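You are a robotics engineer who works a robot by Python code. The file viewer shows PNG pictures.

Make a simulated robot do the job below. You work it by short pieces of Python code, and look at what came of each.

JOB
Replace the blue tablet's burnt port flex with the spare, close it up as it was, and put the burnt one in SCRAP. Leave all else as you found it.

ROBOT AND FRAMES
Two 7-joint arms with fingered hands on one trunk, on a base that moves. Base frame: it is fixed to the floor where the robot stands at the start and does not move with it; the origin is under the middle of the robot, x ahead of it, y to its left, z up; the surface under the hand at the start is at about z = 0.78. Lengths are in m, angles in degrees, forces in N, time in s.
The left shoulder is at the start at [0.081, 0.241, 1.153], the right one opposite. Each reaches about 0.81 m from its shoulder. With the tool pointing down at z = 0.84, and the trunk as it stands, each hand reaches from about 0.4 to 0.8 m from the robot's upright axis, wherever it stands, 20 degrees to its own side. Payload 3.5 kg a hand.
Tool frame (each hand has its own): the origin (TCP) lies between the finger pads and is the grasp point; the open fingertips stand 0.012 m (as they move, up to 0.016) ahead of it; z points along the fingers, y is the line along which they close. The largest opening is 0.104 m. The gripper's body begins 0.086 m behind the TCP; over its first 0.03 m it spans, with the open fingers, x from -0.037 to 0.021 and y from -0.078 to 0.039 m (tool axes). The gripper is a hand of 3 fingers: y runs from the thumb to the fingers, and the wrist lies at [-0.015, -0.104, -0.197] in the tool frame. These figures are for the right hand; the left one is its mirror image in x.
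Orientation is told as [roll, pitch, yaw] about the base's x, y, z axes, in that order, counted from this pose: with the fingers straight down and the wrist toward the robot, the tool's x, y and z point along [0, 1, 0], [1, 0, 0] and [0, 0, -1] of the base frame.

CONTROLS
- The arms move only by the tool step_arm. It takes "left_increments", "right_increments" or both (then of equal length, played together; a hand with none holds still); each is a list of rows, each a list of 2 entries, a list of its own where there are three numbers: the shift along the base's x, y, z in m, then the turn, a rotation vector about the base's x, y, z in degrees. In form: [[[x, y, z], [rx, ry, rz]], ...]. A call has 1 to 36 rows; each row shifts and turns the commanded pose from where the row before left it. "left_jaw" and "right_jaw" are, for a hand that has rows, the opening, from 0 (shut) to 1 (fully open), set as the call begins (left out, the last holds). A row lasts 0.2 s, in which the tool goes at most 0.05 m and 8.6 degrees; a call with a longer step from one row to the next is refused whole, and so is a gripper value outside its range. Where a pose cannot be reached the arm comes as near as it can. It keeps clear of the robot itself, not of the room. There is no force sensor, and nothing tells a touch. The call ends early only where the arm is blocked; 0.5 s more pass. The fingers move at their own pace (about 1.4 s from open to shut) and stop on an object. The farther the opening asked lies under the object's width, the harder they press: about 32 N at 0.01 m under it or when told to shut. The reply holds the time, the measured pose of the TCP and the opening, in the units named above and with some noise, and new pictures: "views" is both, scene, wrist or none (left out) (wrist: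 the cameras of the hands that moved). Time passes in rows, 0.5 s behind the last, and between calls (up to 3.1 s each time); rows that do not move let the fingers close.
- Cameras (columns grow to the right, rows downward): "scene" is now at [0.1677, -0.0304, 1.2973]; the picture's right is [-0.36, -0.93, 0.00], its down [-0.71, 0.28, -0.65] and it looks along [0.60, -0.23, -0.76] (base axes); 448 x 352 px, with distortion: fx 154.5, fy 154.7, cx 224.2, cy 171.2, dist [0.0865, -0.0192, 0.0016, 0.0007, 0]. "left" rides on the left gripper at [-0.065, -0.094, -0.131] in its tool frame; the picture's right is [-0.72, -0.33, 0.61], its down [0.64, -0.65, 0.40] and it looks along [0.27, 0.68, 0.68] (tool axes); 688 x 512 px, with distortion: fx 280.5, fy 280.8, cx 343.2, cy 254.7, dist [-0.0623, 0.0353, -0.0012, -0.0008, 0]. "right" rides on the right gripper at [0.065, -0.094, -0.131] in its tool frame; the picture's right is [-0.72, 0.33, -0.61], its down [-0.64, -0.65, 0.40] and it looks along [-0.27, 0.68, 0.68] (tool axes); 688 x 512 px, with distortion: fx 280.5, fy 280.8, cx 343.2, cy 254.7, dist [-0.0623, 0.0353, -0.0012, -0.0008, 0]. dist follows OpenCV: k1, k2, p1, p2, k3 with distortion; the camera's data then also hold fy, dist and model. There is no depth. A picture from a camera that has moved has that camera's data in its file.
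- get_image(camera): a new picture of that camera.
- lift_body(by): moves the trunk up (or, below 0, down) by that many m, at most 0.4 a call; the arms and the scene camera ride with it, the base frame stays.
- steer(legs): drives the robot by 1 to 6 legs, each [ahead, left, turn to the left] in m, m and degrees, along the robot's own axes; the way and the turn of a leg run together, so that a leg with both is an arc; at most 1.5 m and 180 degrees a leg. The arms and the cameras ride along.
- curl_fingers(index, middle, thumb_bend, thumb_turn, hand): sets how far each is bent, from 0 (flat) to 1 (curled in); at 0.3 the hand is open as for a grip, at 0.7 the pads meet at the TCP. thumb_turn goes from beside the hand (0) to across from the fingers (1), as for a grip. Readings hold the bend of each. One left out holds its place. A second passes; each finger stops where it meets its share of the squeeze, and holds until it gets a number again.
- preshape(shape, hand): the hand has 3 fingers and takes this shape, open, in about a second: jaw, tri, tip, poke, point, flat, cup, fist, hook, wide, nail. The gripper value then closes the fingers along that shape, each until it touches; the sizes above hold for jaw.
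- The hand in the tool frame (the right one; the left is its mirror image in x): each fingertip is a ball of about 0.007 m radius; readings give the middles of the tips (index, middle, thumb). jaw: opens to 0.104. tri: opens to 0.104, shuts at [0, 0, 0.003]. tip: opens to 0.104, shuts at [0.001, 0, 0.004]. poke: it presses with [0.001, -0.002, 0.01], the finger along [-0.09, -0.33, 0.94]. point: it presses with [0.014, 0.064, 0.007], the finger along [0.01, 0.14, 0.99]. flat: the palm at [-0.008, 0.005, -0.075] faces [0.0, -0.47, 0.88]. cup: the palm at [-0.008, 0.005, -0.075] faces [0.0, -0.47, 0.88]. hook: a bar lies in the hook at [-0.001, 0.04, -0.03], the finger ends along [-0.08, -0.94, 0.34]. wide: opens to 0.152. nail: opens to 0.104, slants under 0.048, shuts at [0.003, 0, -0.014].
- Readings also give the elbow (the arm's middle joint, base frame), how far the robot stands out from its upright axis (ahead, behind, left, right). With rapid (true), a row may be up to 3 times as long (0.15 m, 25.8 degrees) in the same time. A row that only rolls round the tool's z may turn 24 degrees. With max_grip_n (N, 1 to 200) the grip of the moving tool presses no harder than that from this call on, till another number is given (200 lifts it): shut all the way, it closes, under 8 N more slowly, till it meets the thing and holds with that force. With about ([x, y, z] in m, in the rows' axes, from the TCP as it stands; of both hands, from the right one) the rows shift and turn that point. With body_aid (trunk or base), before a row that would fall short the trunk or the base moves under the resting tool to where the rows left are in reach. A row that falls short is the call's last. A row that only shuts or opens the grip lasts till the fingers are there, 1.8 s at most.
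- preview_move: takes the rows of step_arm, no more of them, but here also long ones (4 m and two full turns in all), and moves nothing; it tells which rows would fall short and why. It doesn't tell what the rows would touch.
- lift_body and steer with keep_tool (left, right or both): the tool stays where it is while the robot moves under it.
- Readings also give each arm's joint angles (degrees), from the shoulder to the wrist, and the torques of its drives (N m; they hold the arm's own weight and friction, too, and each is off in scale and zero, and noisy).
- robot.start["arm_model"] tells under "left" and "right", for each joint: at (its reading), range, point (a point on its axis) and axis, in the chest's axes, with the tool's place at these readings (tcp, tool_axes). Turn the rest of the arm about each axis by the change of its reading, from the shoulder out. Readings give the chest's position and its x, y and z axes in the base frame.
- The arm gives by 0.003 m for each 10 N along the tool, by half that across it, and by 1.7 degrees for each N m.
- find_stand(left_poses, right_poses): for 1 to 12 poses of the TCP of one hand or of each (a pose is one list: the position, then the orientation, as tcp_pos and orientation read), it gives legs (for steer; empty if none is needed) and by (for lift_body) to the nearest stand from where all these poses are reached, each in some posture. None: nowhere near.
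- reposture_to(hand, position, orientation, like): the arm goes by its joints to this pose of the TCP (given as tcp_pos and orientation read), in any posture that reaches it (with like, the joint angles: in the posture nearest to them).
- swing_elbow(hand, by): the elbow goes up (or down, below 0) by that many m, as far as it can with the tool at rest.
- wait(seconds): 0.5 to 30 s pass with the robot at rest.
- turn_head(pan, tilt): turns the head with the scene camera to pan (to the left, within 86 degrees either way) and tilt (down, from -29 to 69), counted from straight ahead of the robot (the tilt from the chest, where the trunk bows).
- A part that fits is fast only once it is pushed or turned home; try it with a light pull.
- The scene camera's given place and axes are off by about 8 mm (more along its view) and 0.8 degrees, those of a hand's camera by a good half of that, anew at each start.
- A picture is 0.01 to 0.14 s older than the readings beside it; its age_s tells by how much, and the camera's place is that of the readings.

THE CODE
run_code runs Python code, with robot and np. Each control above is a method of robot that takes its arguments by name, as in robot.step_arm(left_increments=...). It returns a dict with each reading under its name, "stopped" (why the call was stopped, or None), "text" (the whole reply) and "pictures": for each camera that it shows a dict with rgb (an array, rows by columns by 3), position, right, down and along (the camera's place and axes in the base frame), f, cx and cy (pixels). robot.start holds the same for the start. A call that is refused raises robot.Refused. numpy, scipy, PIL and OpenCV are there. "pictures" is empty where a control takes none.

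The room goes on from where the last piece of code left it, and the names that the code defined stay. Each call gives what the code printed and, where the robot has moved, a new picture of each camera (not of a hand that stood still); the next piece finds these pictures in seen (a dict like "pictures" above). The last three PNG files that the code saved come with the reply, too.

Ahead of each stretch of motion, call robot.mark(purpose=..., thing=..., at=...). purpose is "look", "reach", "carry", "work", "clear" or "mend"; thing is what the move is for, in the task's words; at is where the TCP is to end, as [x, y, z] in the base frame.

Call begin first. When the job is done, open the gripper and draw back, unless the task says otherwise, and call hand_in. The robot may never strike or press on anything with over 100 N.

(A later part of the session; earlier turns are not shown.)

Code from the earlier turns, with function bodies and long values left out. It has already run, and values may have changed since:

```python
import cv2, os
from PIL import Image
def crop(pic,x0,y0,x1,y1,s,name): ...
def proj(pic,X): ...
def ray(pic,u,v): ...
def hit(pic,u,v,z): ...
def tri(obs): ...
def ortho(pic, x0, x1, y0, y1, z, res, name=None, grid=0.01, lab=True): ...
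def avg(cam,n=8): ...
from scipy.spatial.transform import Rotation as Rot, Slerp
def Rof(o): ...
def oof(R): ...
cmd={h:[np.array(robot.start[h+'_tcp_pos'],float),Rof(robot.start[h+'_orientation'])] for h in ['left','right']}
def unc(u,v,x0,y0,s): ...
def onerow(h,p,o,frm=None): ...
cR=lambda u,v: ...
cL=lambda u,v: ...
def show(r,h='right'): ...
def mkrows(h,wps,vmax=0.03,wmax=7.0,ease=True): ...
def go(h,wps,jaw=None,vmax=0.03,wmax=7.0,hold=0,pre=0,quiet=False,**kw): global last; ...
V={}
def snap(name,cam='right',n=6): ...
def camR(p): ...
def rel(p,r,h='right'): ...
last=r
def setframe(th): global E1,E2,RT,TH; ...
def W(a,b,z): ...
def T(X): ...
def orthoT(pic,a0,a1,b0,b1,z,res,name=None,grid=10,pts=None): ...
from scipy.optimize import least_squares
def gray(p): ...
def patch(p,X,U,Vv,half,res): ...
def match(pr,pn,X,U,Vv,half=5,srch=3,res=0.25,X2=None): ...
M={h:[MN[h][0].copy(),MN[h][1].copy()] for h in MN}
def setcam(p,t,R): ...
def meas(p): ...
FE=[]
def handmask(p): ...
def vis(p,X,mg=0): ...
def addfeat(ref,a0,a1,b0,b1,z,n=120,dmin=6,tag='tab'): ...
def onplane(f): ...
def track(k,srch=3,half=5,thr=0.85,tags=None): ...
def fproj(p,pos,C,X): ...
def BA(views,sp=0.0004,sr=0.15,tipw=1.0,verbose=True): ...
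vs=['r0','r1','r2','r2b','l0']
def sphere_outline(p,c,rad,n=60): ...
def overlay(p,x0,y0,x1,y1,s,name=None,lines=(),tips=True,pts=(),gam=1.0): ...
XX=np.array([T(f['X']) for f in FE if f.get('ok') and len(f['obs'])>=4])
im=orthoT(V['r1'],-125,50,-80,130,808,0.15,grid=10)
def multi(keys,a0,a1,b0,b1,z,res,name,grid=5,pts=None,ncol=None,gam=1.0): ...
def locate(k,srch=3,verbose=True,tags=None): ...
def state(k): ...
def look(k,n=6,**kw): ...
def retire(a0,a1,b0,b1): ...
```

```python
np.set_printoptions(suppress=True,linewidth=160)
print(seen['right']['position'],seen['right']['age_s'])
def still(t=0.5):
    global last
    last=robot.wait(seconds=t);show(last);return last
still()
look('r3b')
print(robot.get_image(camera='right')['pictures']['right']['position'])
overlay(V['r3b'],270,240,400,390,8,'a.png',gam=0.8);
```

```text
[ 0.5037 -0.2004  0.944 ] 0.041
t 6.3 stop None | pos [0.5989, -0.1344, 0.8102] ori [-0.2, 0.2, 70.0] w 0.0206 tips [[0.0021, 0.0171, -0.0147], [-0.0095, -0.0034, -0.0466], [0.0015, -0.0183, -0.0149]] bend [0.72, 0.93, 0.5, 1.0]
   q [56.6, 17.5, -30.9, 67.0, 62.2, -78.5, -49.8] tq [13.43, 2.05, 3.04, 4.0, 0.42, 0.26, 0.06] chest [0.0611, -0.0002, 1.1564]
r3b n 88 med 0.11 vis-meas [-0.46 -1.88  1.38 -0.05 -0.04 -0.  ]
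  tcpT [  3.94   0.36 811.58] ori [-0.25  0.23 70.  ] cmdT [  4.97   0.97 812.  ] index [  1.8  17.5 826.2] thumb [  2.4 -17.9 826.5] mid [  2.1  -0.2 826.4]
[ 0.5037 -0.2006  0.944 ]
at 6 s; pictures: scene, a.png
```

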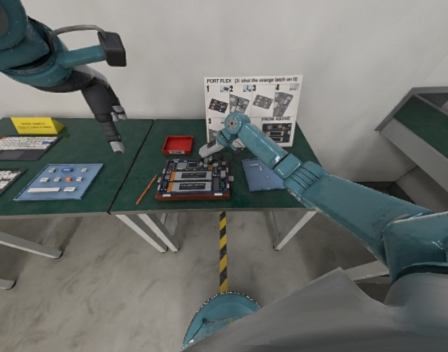

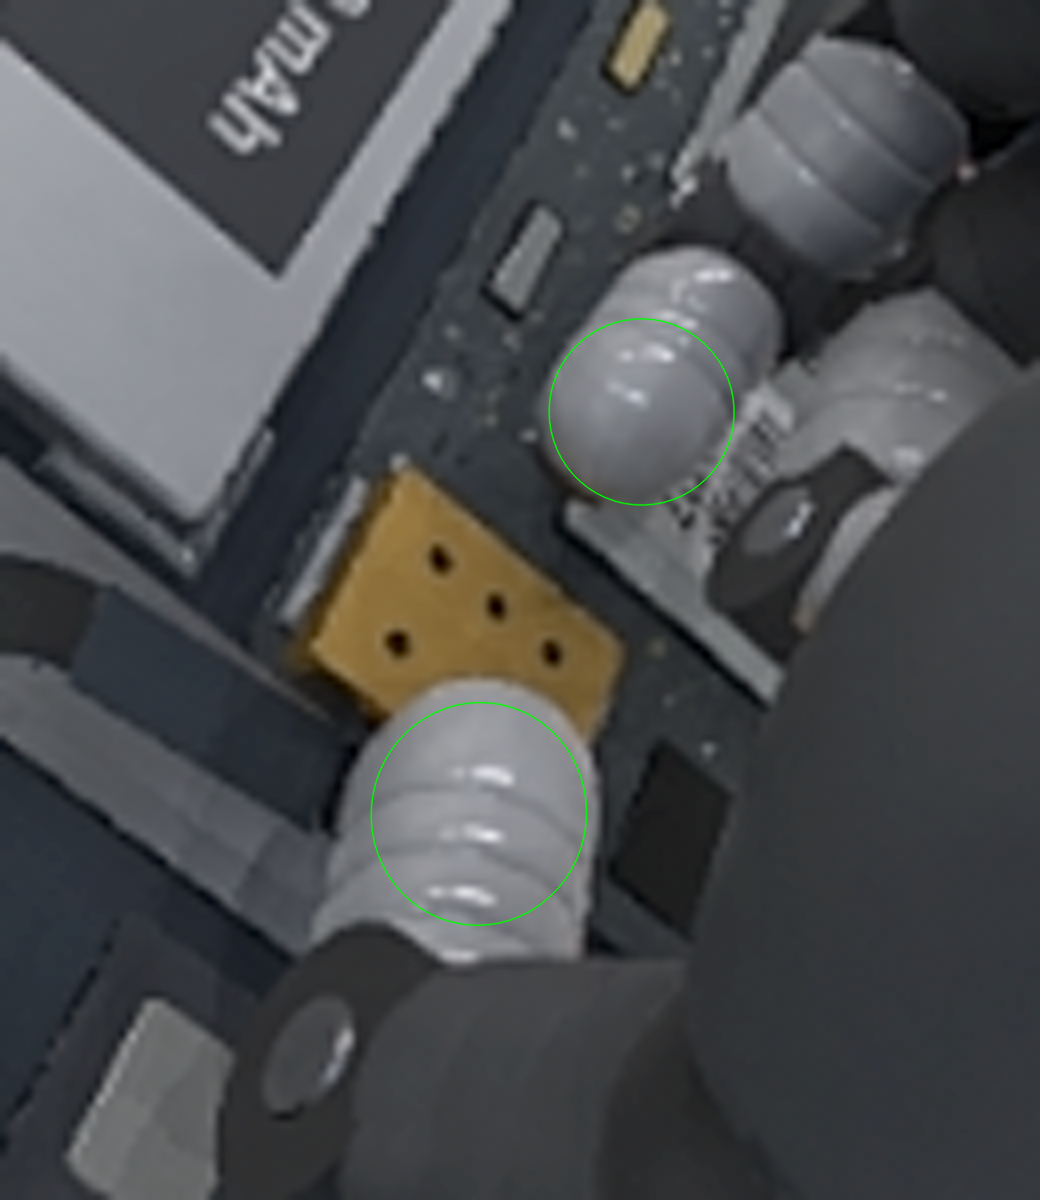

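```python
def snap(name,cam='right',n=6):
    p=avg(cam,n); p['cam']=cam; p['read']={k:v for k,v in last.items() if k!='pictures'}; p['cmd']=[cmd[cam][0].copy(),cmd[cam][1].copy()] if cam in cmd else None
    p['rep']=[p['position'].copy(),camR(p).copy()]
    V[name]=p; return p
def dT(da,db,dz): return (E1*da+E2*db+np.array([0,0,dz]))/1000
def rel_go(da,db,dz,h='right',v=0.004,dyaw=0,**kw):
    return go(h,[(cmd[h][0]+dT(da,db,dz),Rot.from_euler('z',dyaw,degrees=True).as_matrix()@cmd[h][1])],vmax=v,**kw)
r=rel_go(0.6,0.5,-9,v=0.003)
look('r4')
overlay(V['r4'],270,240,400,390,8,'a.png',gam=0.8);
```

```text
t 7.4 stop None | pos [0.5991, -0.1342, 0.8019] ori [-0.2, 0.2, 70.0] w 0.0206 tips [[0.0021, 0.0171, -0.0147], [-0.0095, -0.0034, -0.0466], [0.0015, -0.0183, -0.0149]] bend [0.72, 0.93, 0.5, 1.0]
   q [56.3, 17.1, -31.0, 65.4, 62.1, -77.4, -51.0] tq [13.07, 1.15, 2.96, 3.93, 0.37, 0.31, 0.06] chest [0.0611, -0.0002, 1.1564]
   cmd [ 0.5997 -0.1355  0.803 ] [ 0.  0. 70.] rows 4
r4 n 87 med 0.11 vis-meas [ 0.42 -1.88  0.6  -0.03 -0.03  0.  ]
  tcpT [  4.94   0.61 802.5 ] ori [-0.24  0.22 70.  ] cmdT [  5.57   1.47 803.  ] index [  2.8  17.8 817.1] thumb [  3.4 -17.6 817.5] mid [  3.1   0.1 817.3]
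at 7 s; pictures: scene, right, a.png
```

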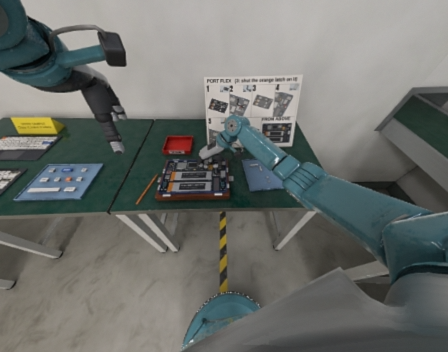

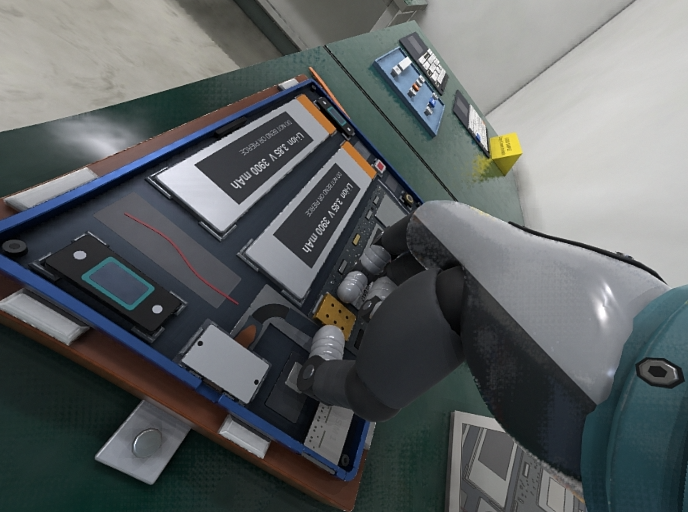

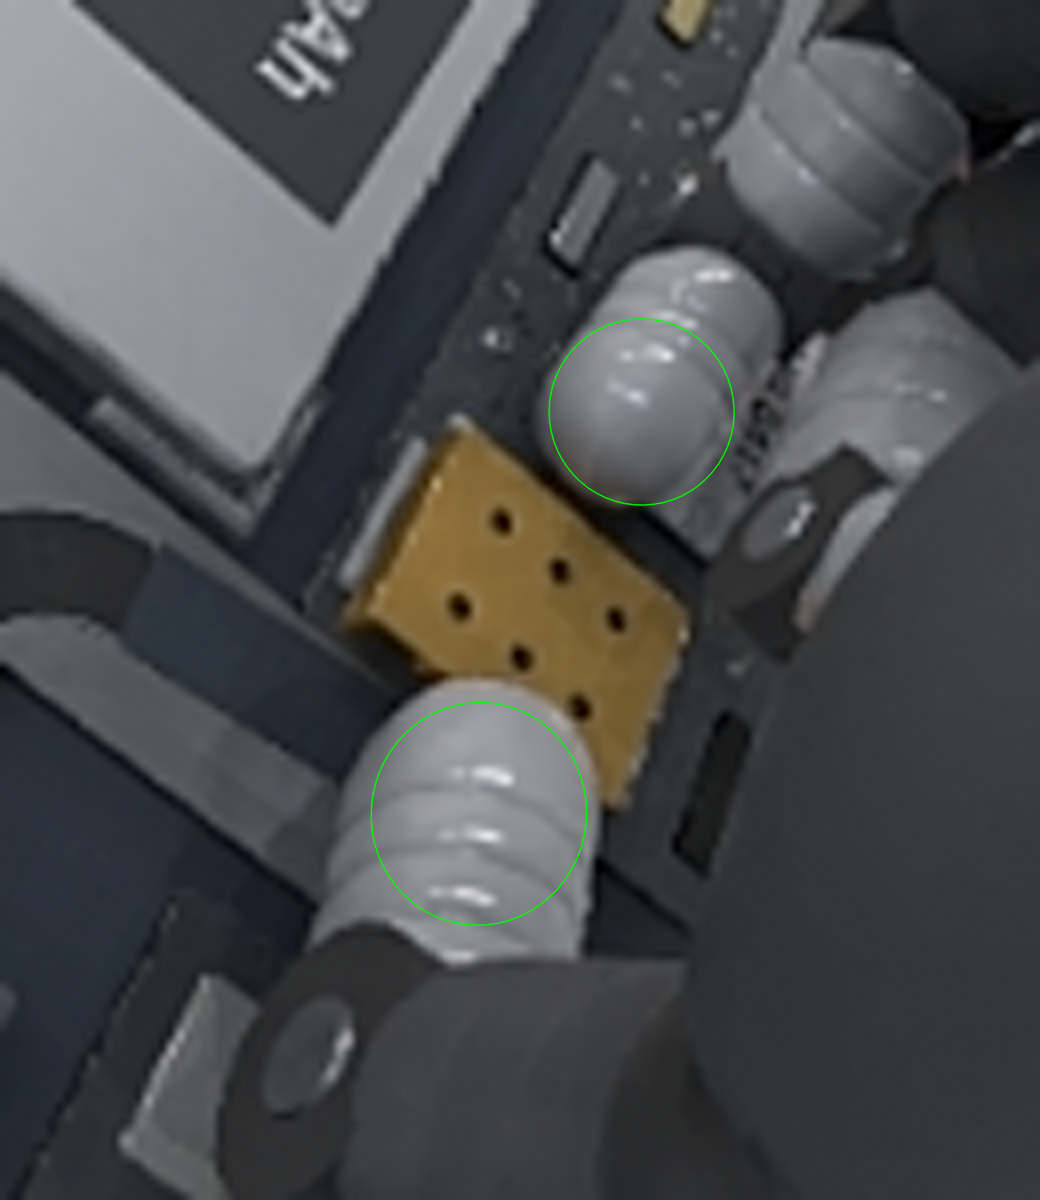

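```python
r=rel_go(0,0,-1.5,v=0.003)
look('r5')
overlay(V['r5'],270,240,400,390,8,'a.png',gam=0.8);
```

```text
t 7.9 stop None | pos [0.5992, -0.134, 0.8015] ori [-0.3, 0.1, 70.0] w 0.0205 tips [[0.0021, 0.0171, -0.0147], [-0.0095, -0.0034, -0.0466], [0.0015, -0.0183, -0.0149]] bend [0.72, 0.93, 0.5, 1.0]
   q [56.3, 17.0, -31.0, 65.3, 62.1, -77.3, -51.1] tq [12.35, 1.24, 2.82, 3.48, 0.32, 0.26, 0.02] chest [0.061, -0.0002, 1.1564]
   cmd [ 0.5997 -0.1355  0.8015] [ 0.  0. 70.] rows 1
r5 n 88 med 0.11 vis-meas [ 0.4  -1.86  0.58 -0.08  0.04  0.01]
  tcpT [  4.95   0.86 802.08] ori [-0.29  0.19 70.01] cmdT [  5.57   1.47 801.5 ] index [  2.8  18.  816.7] thumb [  3.4 -17.4 817. ] mid [  3.1   0.3 816.9]
at 8 s; pictures: scene, a.png
```

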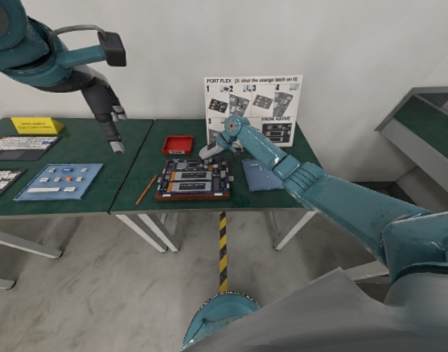

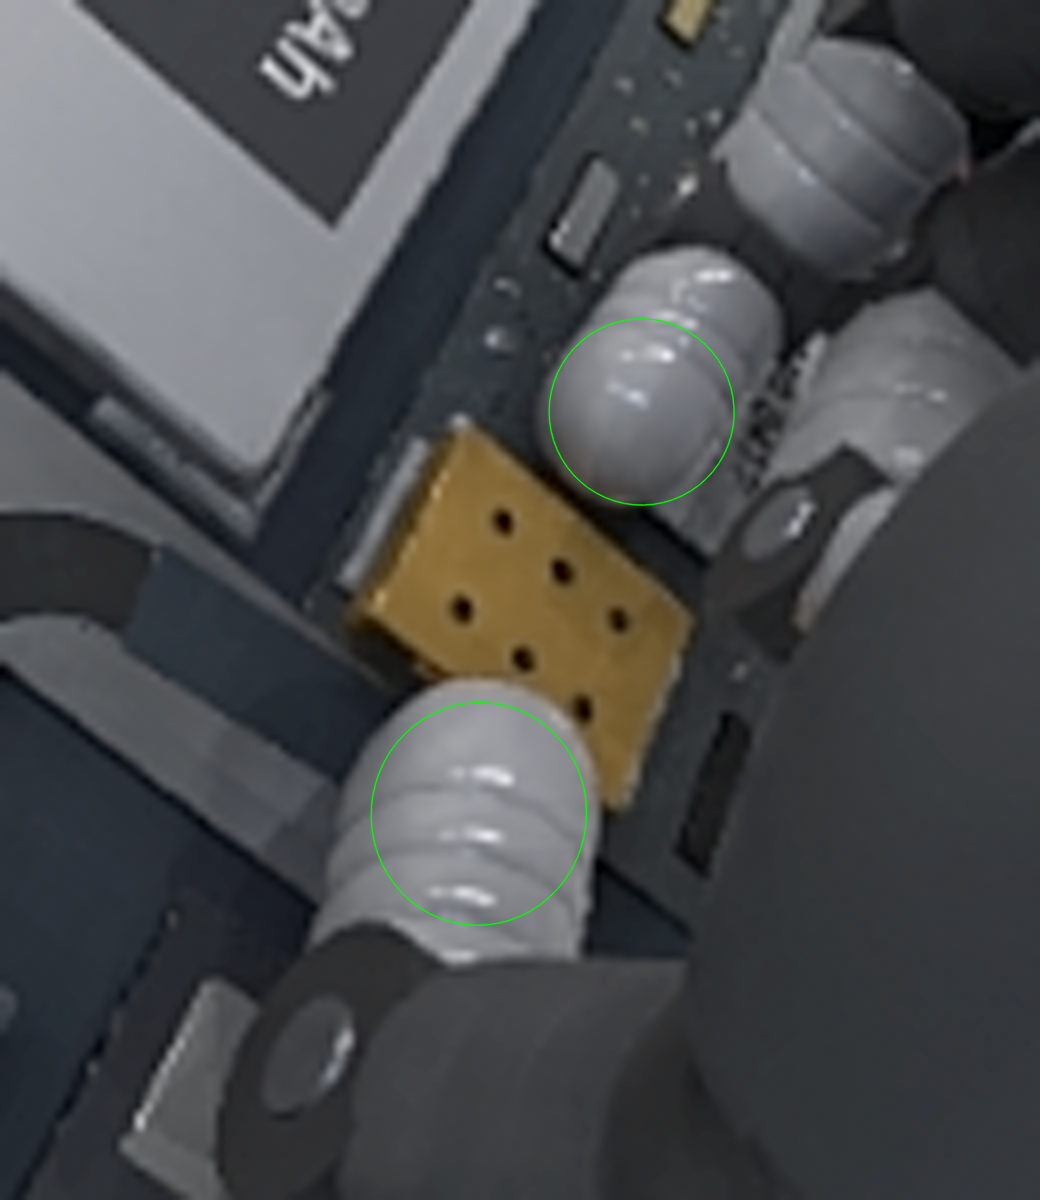

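```python
def grip(jaw,n=None,h='right',rows=1):
    global last
    kw={} if n is None else {'max_grip_n':n}
    last=robot.step_arm(**{h+'_increments':[[[0,0,0],[0,0,0]]]*rows,h+'_jaw':jaw},**kw);show(last,h);return last
grip(0,8)
look('r6')
overlay(V['r6'],270,240,400,390,8,'a.png',gam=0.8);
```

```text
t 9.0 stop None | pos [0.6011, -0.1349, 0.8021] ori [-0.2, 0.2, 70.0] w 0.0134 tips [[0.0025, 0.0128, -0.0135], [-0.0086, -0.0038, -0.0501], [0.0026, -0.0149, -0.0156]] bend [0.74, 0.95, 0.5, 1.0]
   q [56.3, 17.0, -31.0, 65.3, 62.0, -77.3, -51.0] tq [12.35, 2.65, 2.5, 3.16, 0.09, -0.28, 0.07] chest [0.061, 0.0, 1.1564]
r6 n 85 med 0.11 vis-meas [-1.65 -0.87  0.08 -0.04 -0.04  0.04]
  tcpT [  4.99   1.65 802.18] ori [-0.25  0.22 70.04] cmdT [  5.57   1.47 801.5 ] index [  2.4  14.5 815.6] thumb [  2.3 -13.2 817.8] mid [  2.4   0.7 816.7]
at 9 s; pictures: scene, right, a.png
```

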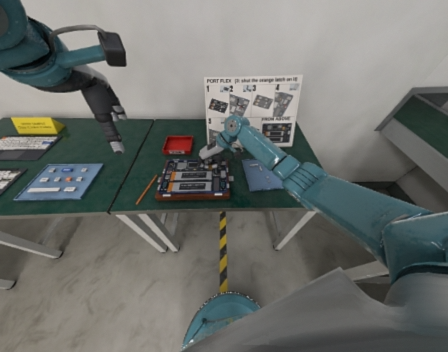

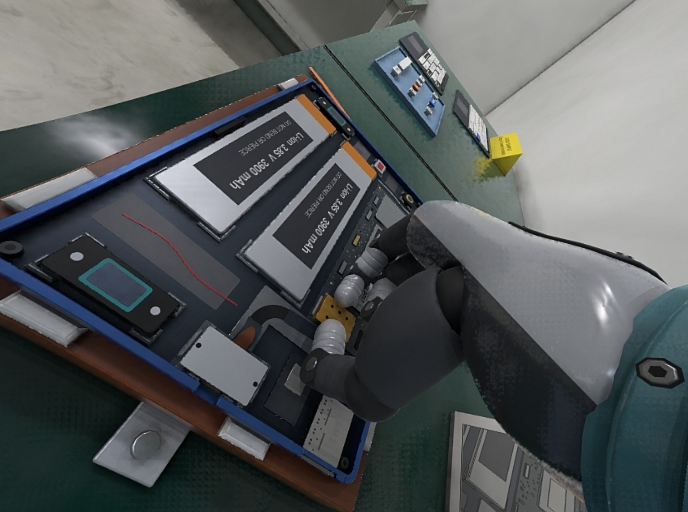

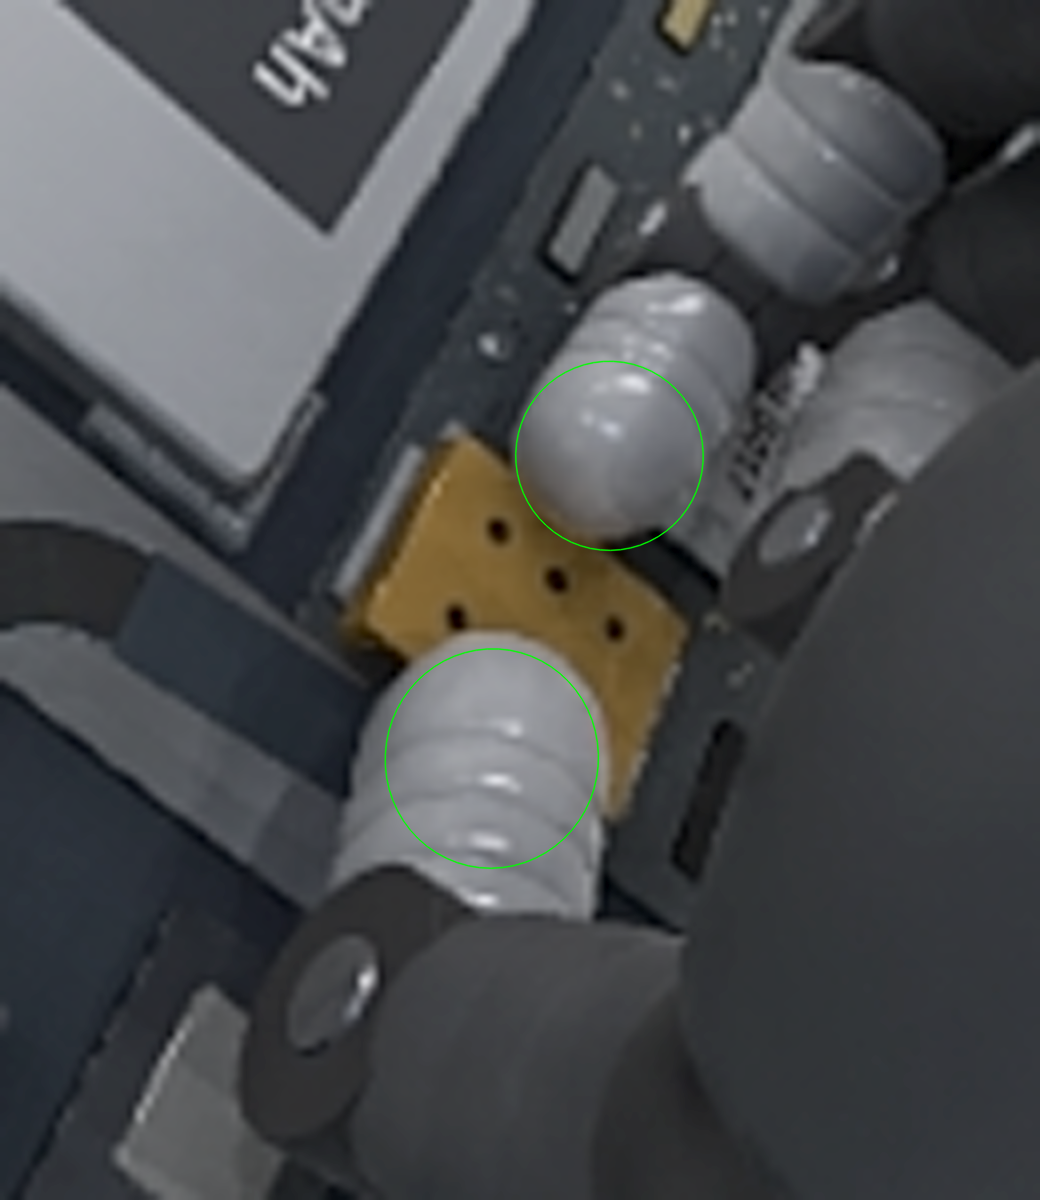

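```python
robot.mark(purpose='work',thing='gold connector cover (pull it off)',at=list(map(float,cmd['right'][0]+[0,0,0.008])))
r=rel_go(0,0,8,v=0.002)
look('r7')
overlay(V['r7'],270,240,400,390,8,'a.png',gam=0.8);
```

```text
t 10.1 stop None | pos [0.5998, -0.1347, 0.8081] ori [-0.2, 0.2, 70.0] w 0.0116 tips [[0.0046, 0.0113, -0.0142], [-0.0092, -0.0042, -0.0538], [0.0027, -0.0133, -0.0162]] bend [0.74, 0.97, 0.5, 1.0]
   q [56.6, 17.3, -30.9, 66.4, 62.1, -78.1, -50.1] tq [13.86, 2.09, 3.29, 4.15, 0.47, 0.18, 0.11] chest [0.0611, -0.0002, 1.1564]
   cmd [ 0.5997 -0.1355  0.8095] [ 0.  0. 70.] rows 4
r7 n 88 med 0.11 vis-meas [-0.78 -0.96  0.72 -0.05 -0.01  0.02]
  tcpT [  4.56   1.31 808.82] ori [-0.23  0.24 70.02] cmdT [  5.57   1.47 809.5 ] index [ -0.1  12.7 823. ] thumb [  1.8 -11.9 825.1] mid [  0.9   0.4 824. ]
at 10 s; pictures: scene, right, a.png
```

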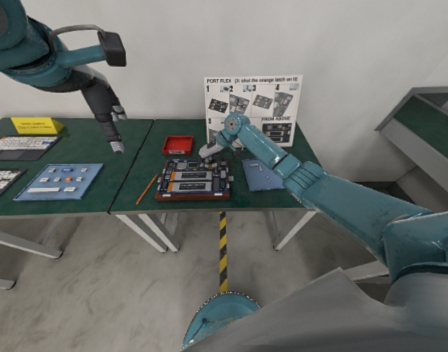

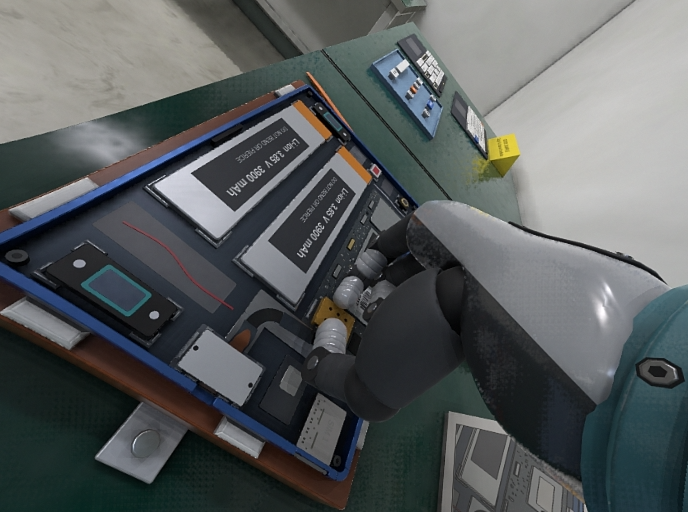

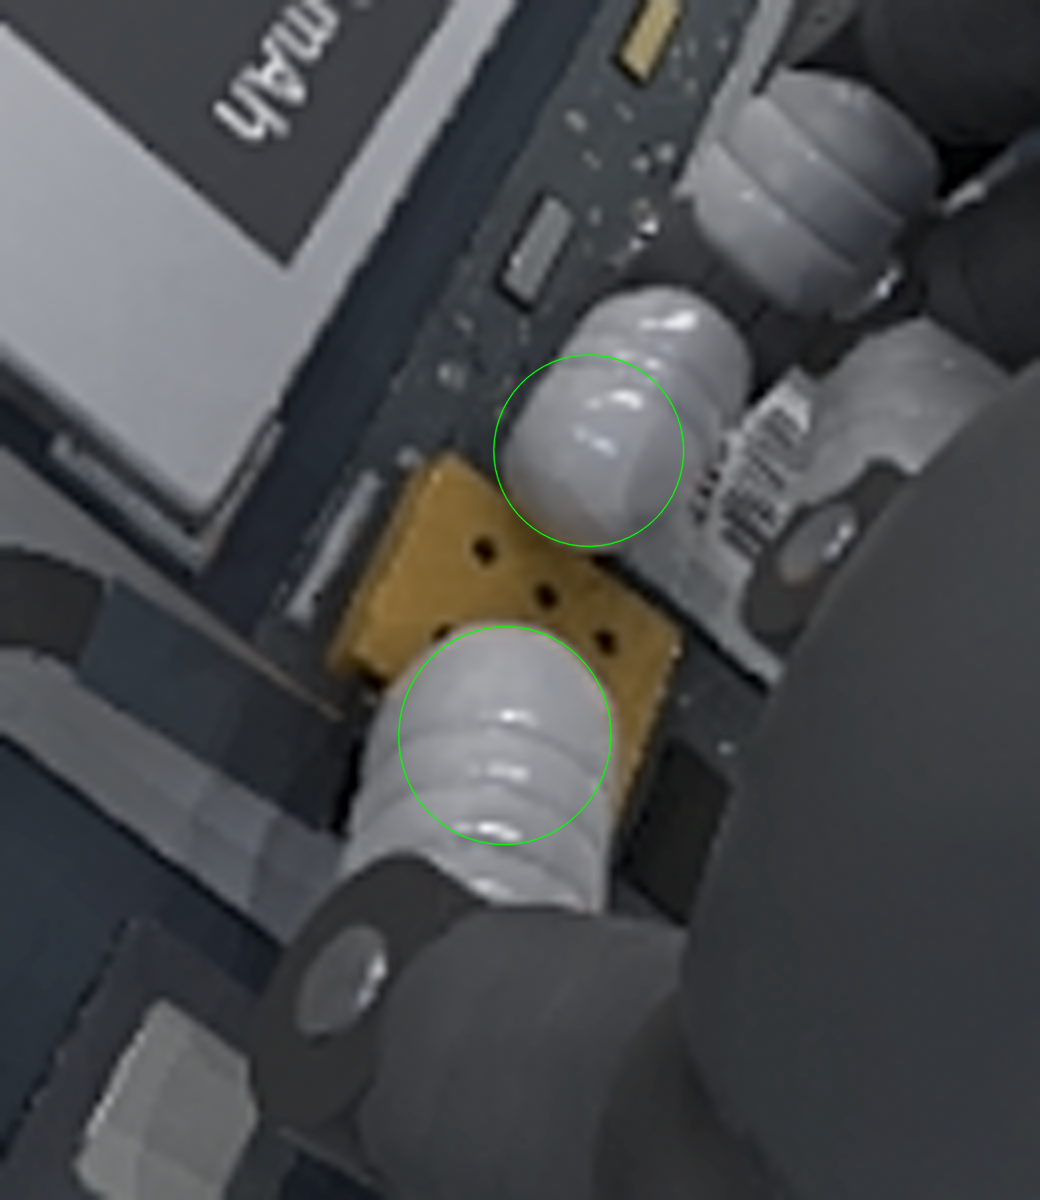

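```python
multi(['r0','r1'],-75,75,-330,-140,790,0.2,'a.png',grid=10)
n0=len(FE)
addfeat('r0',-90,80,-330,-120,790,80,dmin=4,tag='tray')
print(track('r1',srch=5,half=6,thr=0.8,tags=['tray']))
for f in FE[n0:]:
    if 'r1' in f['obs']:
        X,e=tri([(V[k],*f['obs'][k]) for k in f['obs']]);print(T(X).round(1),e)
overlay(V['r7'],400,390,620,512,6,'b.png');
```

```text
12
[  32.1 -271.8  798.6] [array([ 0., -0.]), array([-0.,  0.])]
[ -62.6 -242.   793.7] [array([ 0.1, -0. ]), array([-0.1, -0. ])]
[  31.9 -266.   798.4] [array([ 0., -0.]), array([-0.,  0.])]
[ -42.2 -232.6  796.4] [array([ 0.1, -0. ]), array([-0.1, -0. ])]
[  39.2 -271.6  798.4] [array([ 0., -0.]), array([-0.,  0.])]
[ -61.  -234.5  795.7] [array([ 0.1, -0. ]), array([-0.1, -0. ])]
[ -38.4 -239.7  795.8] [array([ 0., -0.]), array([-0.1,  0. ])]
[  36.7 -264.9  800.1] [array([-0.,  0.]), array([ 0., -0.])]
[ -65.7 -235.4  795. ] [array([ 0.2, -0.1]), array([-0.3, -0. ])]
[  27.1 -268.2  797.5] [array([ 0., -0.]), array([-0.,  0.])]
[ -42.9 -236.7  796.6] [array([ 0.1, -0. ]), array([-0.1, -0. ])]
[  24.9 -272.7  797.1] [array([-0.,  0.]), array([ 0., -0.])]
at 10 s; pictures: a.png, b.png
```

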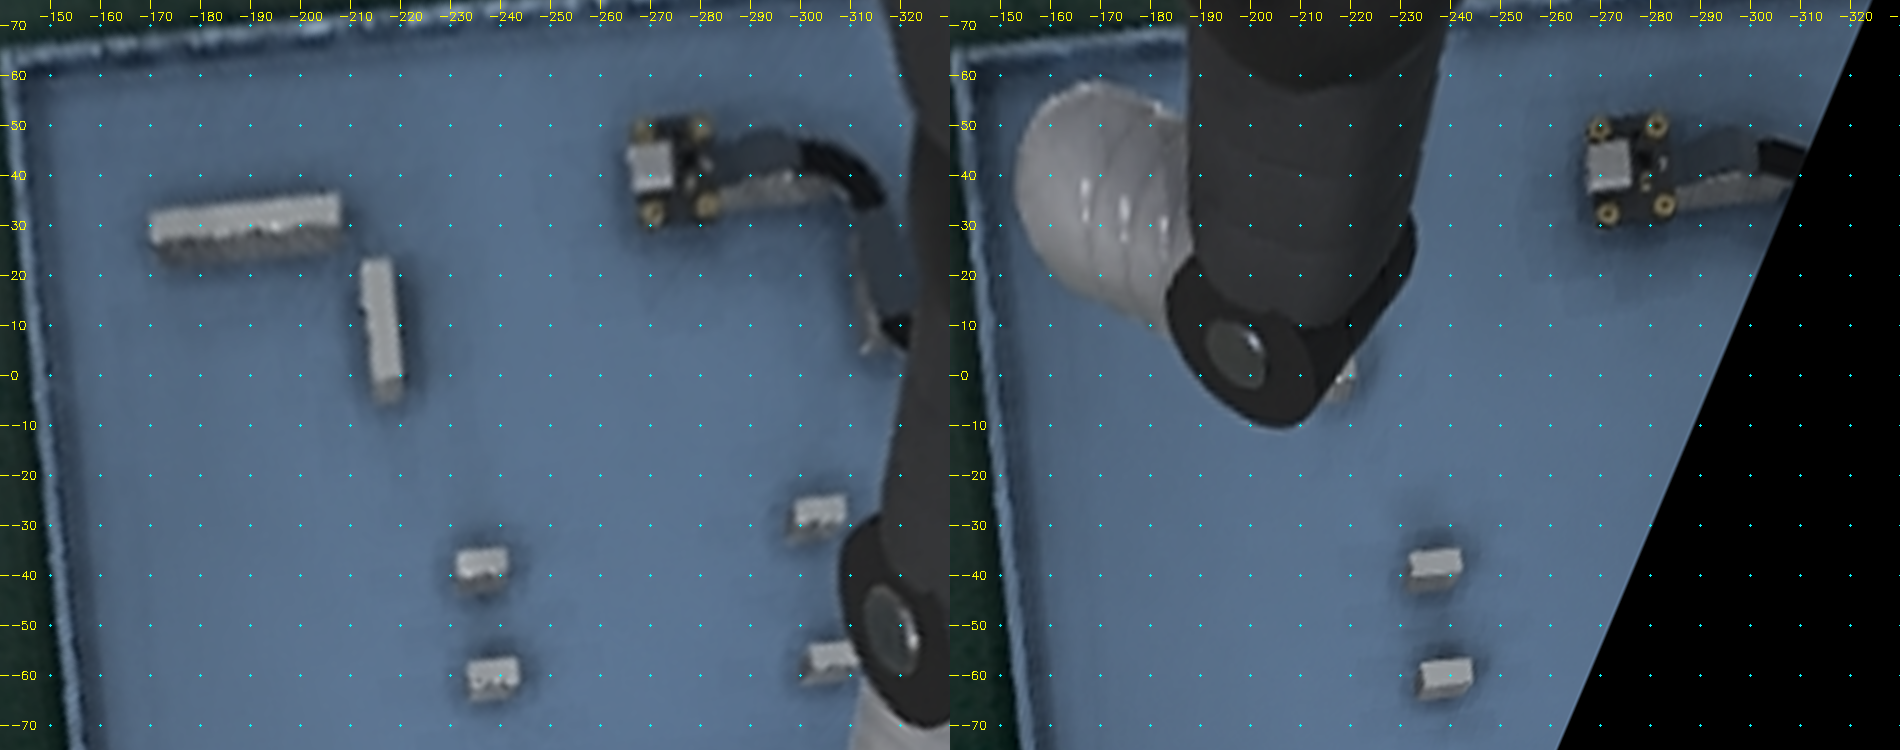

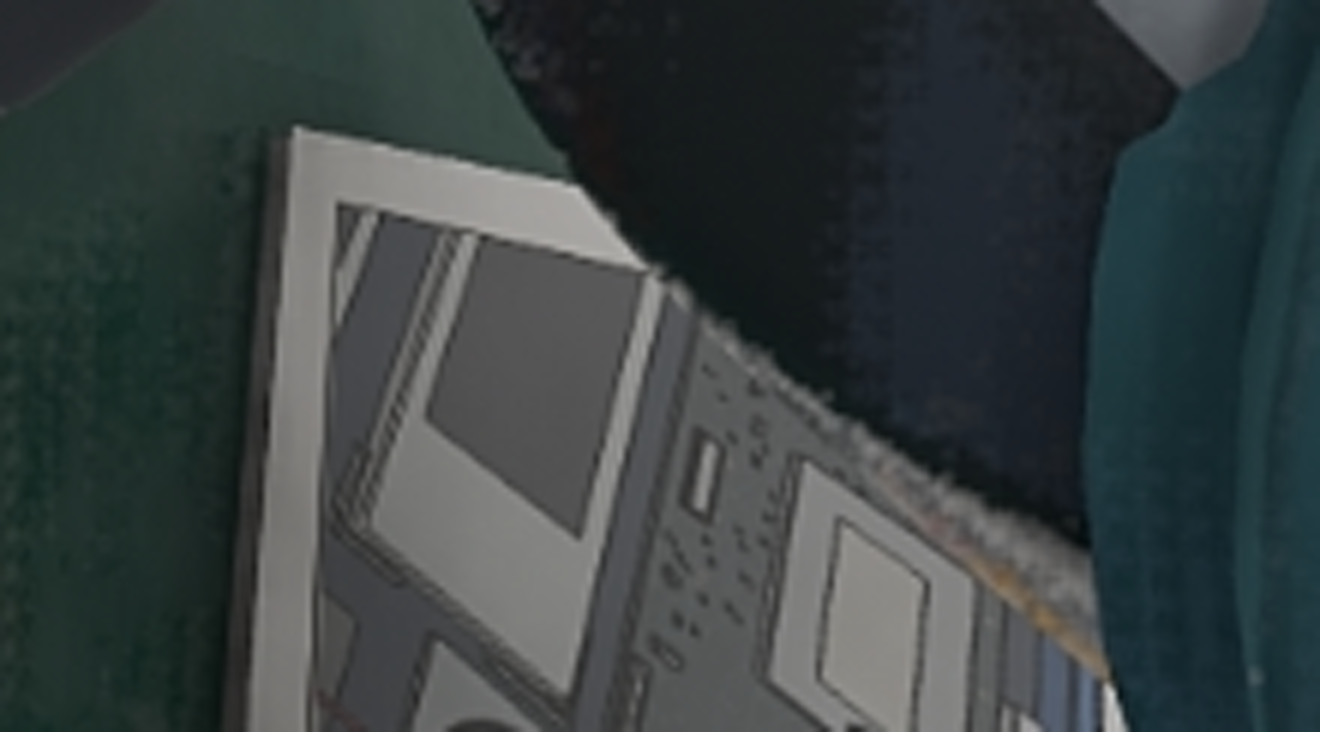

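```python
robot.mark(purpose='carry',thing='gold connector cover to its rests in the tray',at=list(map(float,W(-51,-237,790))))
r=go('right',[(W(5.5,1.5,822),[0,0,70],0.008),(W(0,-30,850),[0,0,70.5]),(W(-45,-205,845),[0,0,75]),(W(-51,-237,815),[0,0,75.5],0.02)],vmax=0.03)
look('r8')
overlay(V['r8'],240,240,440,440,6,'a.png',gam=0.8);
```

```text
t 12.9 stop None | pos [0.4661, -0.3401, 0.8153] ori [-0.1, -0.1, 75.4] w 0.0076 tips [[0.0026, 0.0096, -0.014], [-0.0092, -0.0042, -0.0538], [0.0026, -0.0124, -0.0158]] bend [0.75, 0.98, 0.5, 1.0]
   q [29.5, 47.8, -10.1, 91.2, 83.8, -87.3, -64.4] tq [8.61, 9.32, 4.27, 2.9, 0.4, 0.15, 0.09] chest [0.061, -0.0003, 1.1564]
   cmd [ 0.465  -0.3403  0.815 ] [ 0.   0.  75.5] rows 12
r8 n 30 med 0.21 vis-meas [-0.87  0.18 -0.14 -0.03  0.09  0.11]
  tcpT [ -50.91 -236.3   815.16] ori [-0.02 -0.05 75.51] cmdT [ -51. -237.  815.] index [ -54.4 -227.   829.2] thumb [ -52.3 -248.9  831. ] mid [ -53.4 -238.   830.1]
at 13 s; pictures: scene, right, a.png
```

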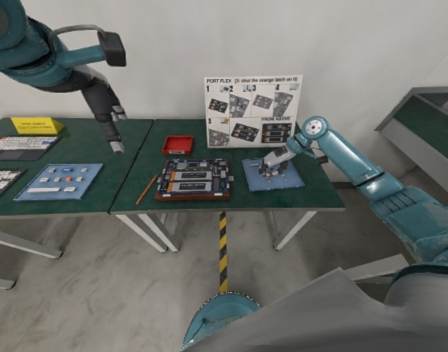

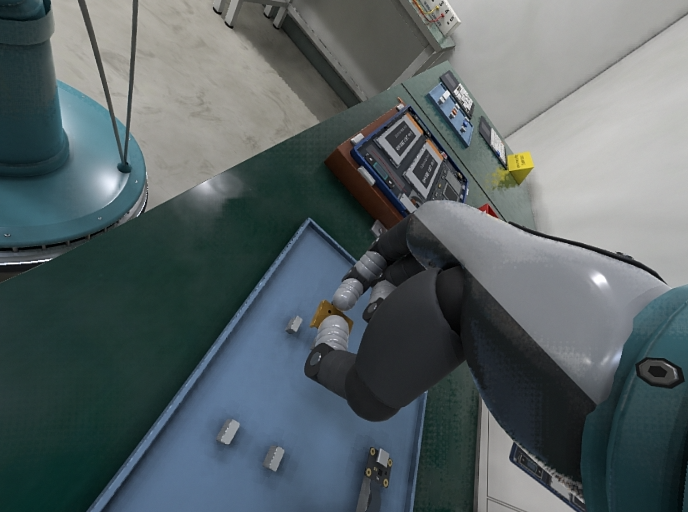

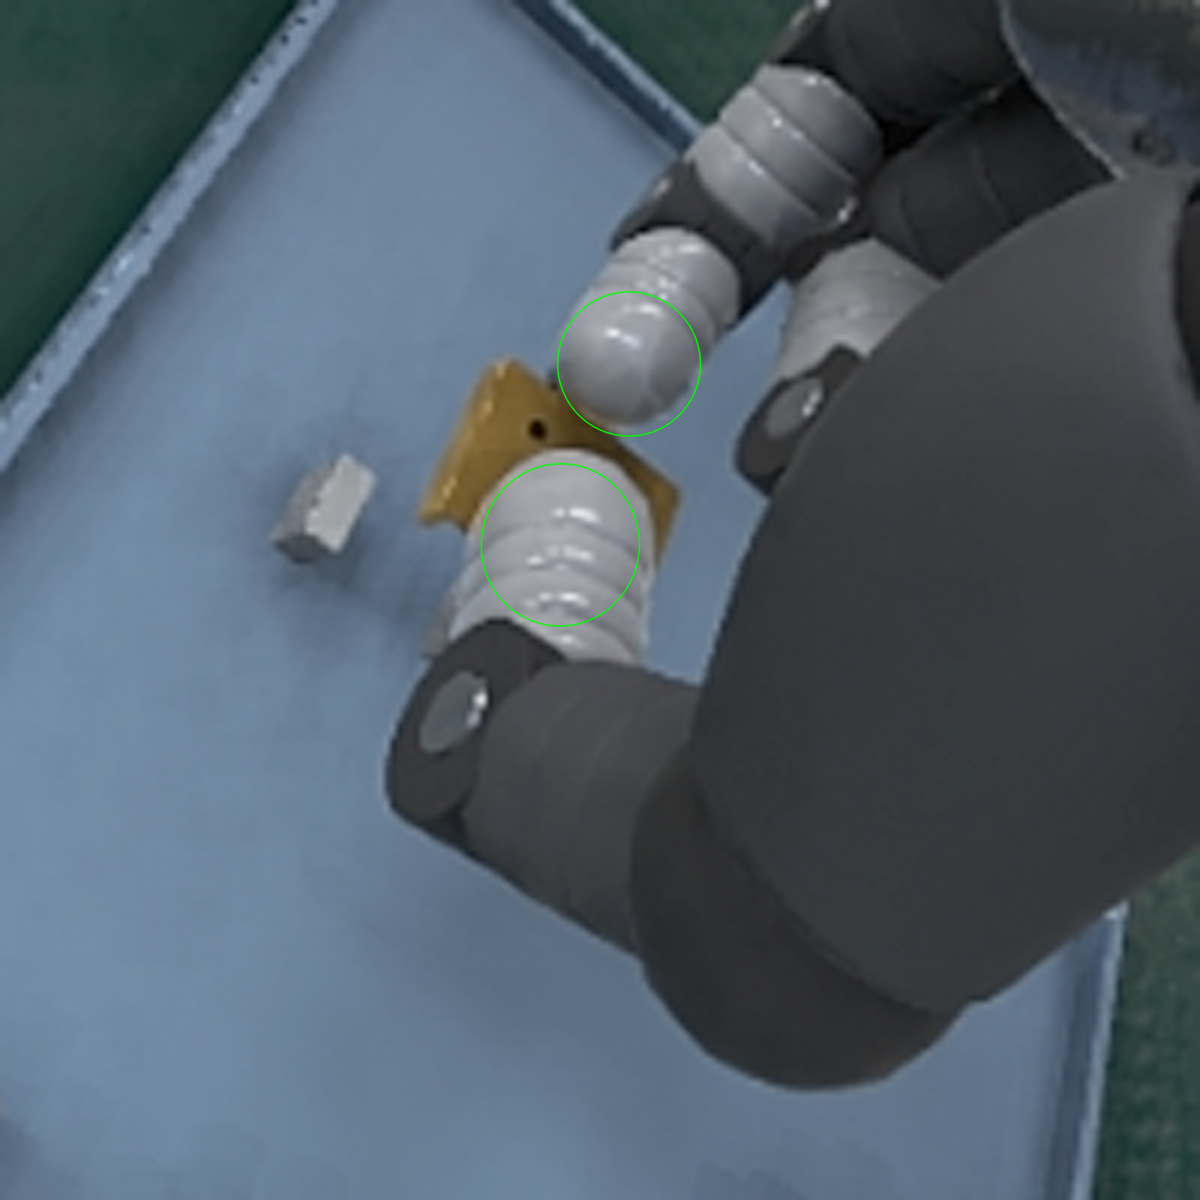

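```python
print(track('r8',srch=4,half=6,thr=0.75,tags=['tray']))
for f in FE[n0:]:
    if len(f['obs'])>1:
        X,e=tri([(V[k],*f['obs'][k]) for k in f['obs']]);print(list(f['obs']),T(X).round(1),np.abs(e).max())
multi(['r0','r8'],-75,-20,-320,-220,794,0.12,'a.png',grid=5,ncol=1)
overlay(V['r8'],280,280,370,360,14,'b.png',gam=0.7,tips=False);
```

```text
12
['r0', 'r1', 'r8'] [  33.7 -272.4  796.6] 0.3
['r0', 'r1', 'r8'] [ -61.9 -242.1  792.6] 0.6
['r0', 'r8'] [ -57.9 -309.8  791.6] 0.7
['r0', 'r1', 'r8'] [  33.7 -266.6  796.2] 0.4
['r0', 'r1'] [ -42.2 -232.6  796.4] 0.1
['r0', 'r1', 'r8'] [  40.6 -272.1  796.8] 0.3
['r0', 'r8'] [ -56.  -302.   792.9] 0.7
['r0', 'r1', 'r8'] [ -59.8 -234.8  793.1] 0.6
['r0', 'r1'] [ -38.4 -239.7  795.8] 0.1
['r0', 'r1', 'r8'] [  39.9 -265.9  796.2] 0.5
['r0', 'r1', 'r8'] [ -64.6 -235.7  792.9] 0.7
['r0', 'r1', 'r8'] [  28.7 -268.8  795.5] 0.5
['r0', 'r1'] [ -42.9 -236.7  796.6] 0.1
['r0', 'r1', 'r8'] [  26.6 -273.3  794.9] 0.3
['r0', 'r8'] [ -58.7 -306.   791.3] 0.6
at 13 s; pictures: a.png, b.png
```

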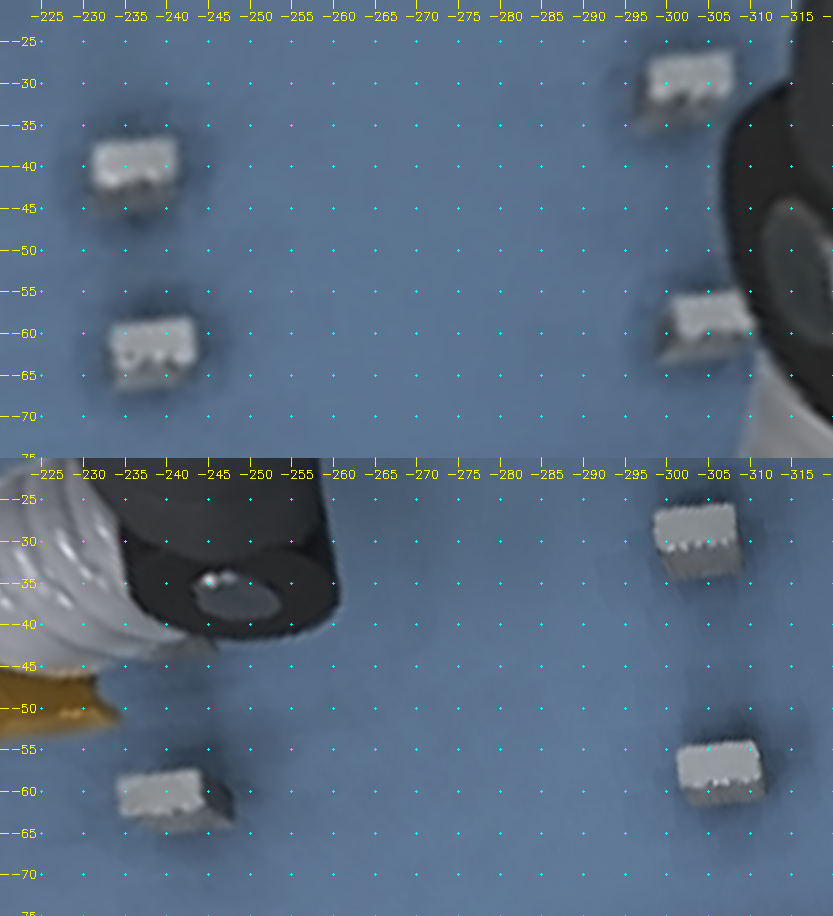

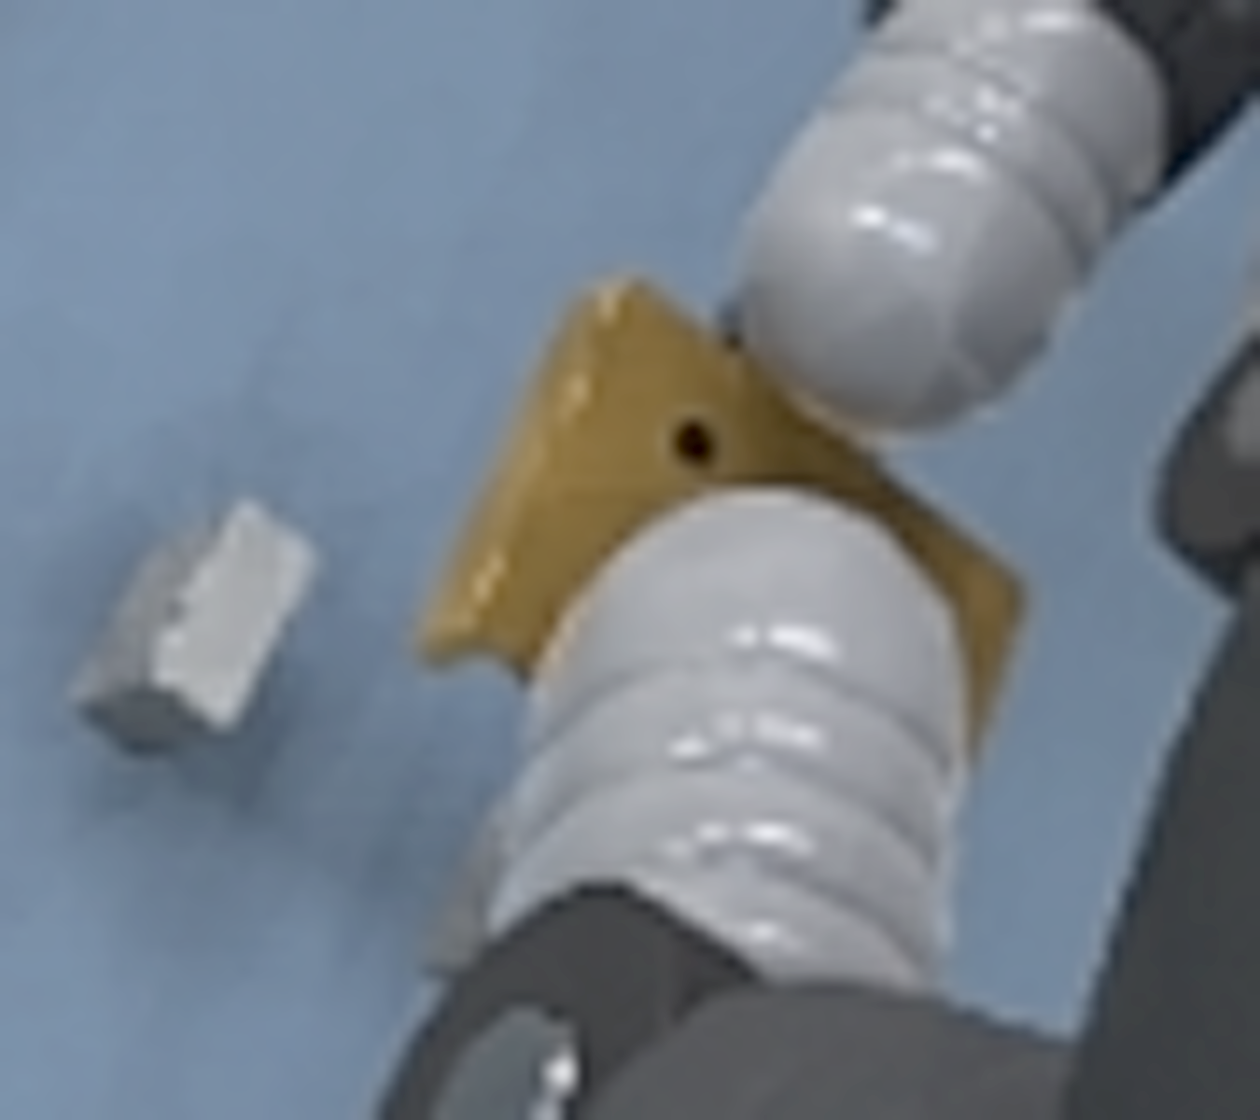

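```python
def fitpose(obs,c0,yaw0,sig=(3,3,1.5,10,10,10),extra=None):
    """obs: (view, model point mm, uv). pose: centre in T mm, rpy about T axes"""
    def pts(x,m): 
        Rr=Rot.from_euler('xyz',x[3:],degrees=True).as_matrix()
        return np.array([W(*(x[:3]+Rr@np.array(q,float))) for q in m])
    x0=np.r_[c0,0,0,yaw0].astype(float)
    def fun(x):
        o=[(proj(V[k],pts(x,[m]))[0]-uv)/0.4 for k,m,uv in obs]
        return np.r_[np.concatenate(o),(x-x0)/sig]
    s=least_squares(fun,x0);cov=np.sqrt(np.diag(np.linalg.inv(s.jac.T@s.jac)))
    print('pose',s.x.round(2),'+-',cov.round(1),'res px',(s.fun[:-6]*0.4).round(1))
    return s.x,pts
u=lambda a,b:np.array(unc(a,b,280,280,14))
x,pts=fitpose([('r8',(-12,9,0),u(628,272)),('r8',(12,9,0),u(1030,588)),('r8',(-12,-9,0),u(452,640)),('r8',(-6,4,0),u(695,443))],[-51.5,-238,822.5],5.5,sig=(3,0.7,1.5,10,10,10))
box=lambda ha,hb,z:[(-ha,-hb,z),(-ha,hb,z),(ha,hb,z),(ha,-hb,z),(-ha,-hb,z)]
overlay(V['r8'],280,280,370,360,14,'b.png',gam=0.7,tips=False,lines=[pts(x,box(12,9,0)),pts(x,box(12,9,-4))]);
print([T(q).round(1) for q in pts(x,box(12,9,-4))])
```

```text
pose [ -49.69 -238.52  821.49    4.71    1.      8.34] +- [0.3 0.6 0.8 1.8 1.4 0.7] res px [ 0.2 -0.1  0.1 -0.2  0.1 -0.2 -0.4  0.5]
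[array([ -60.4, -248.8,  817. ]), array([ -63. , -231.1,  818.5]), array([ -39.2, -227.6,  818. ]), array([ -36.6, -245.3,  816.6]), array([ -60.4, -248.8,  817. ])]
at 13 s; pictures: b.png
```

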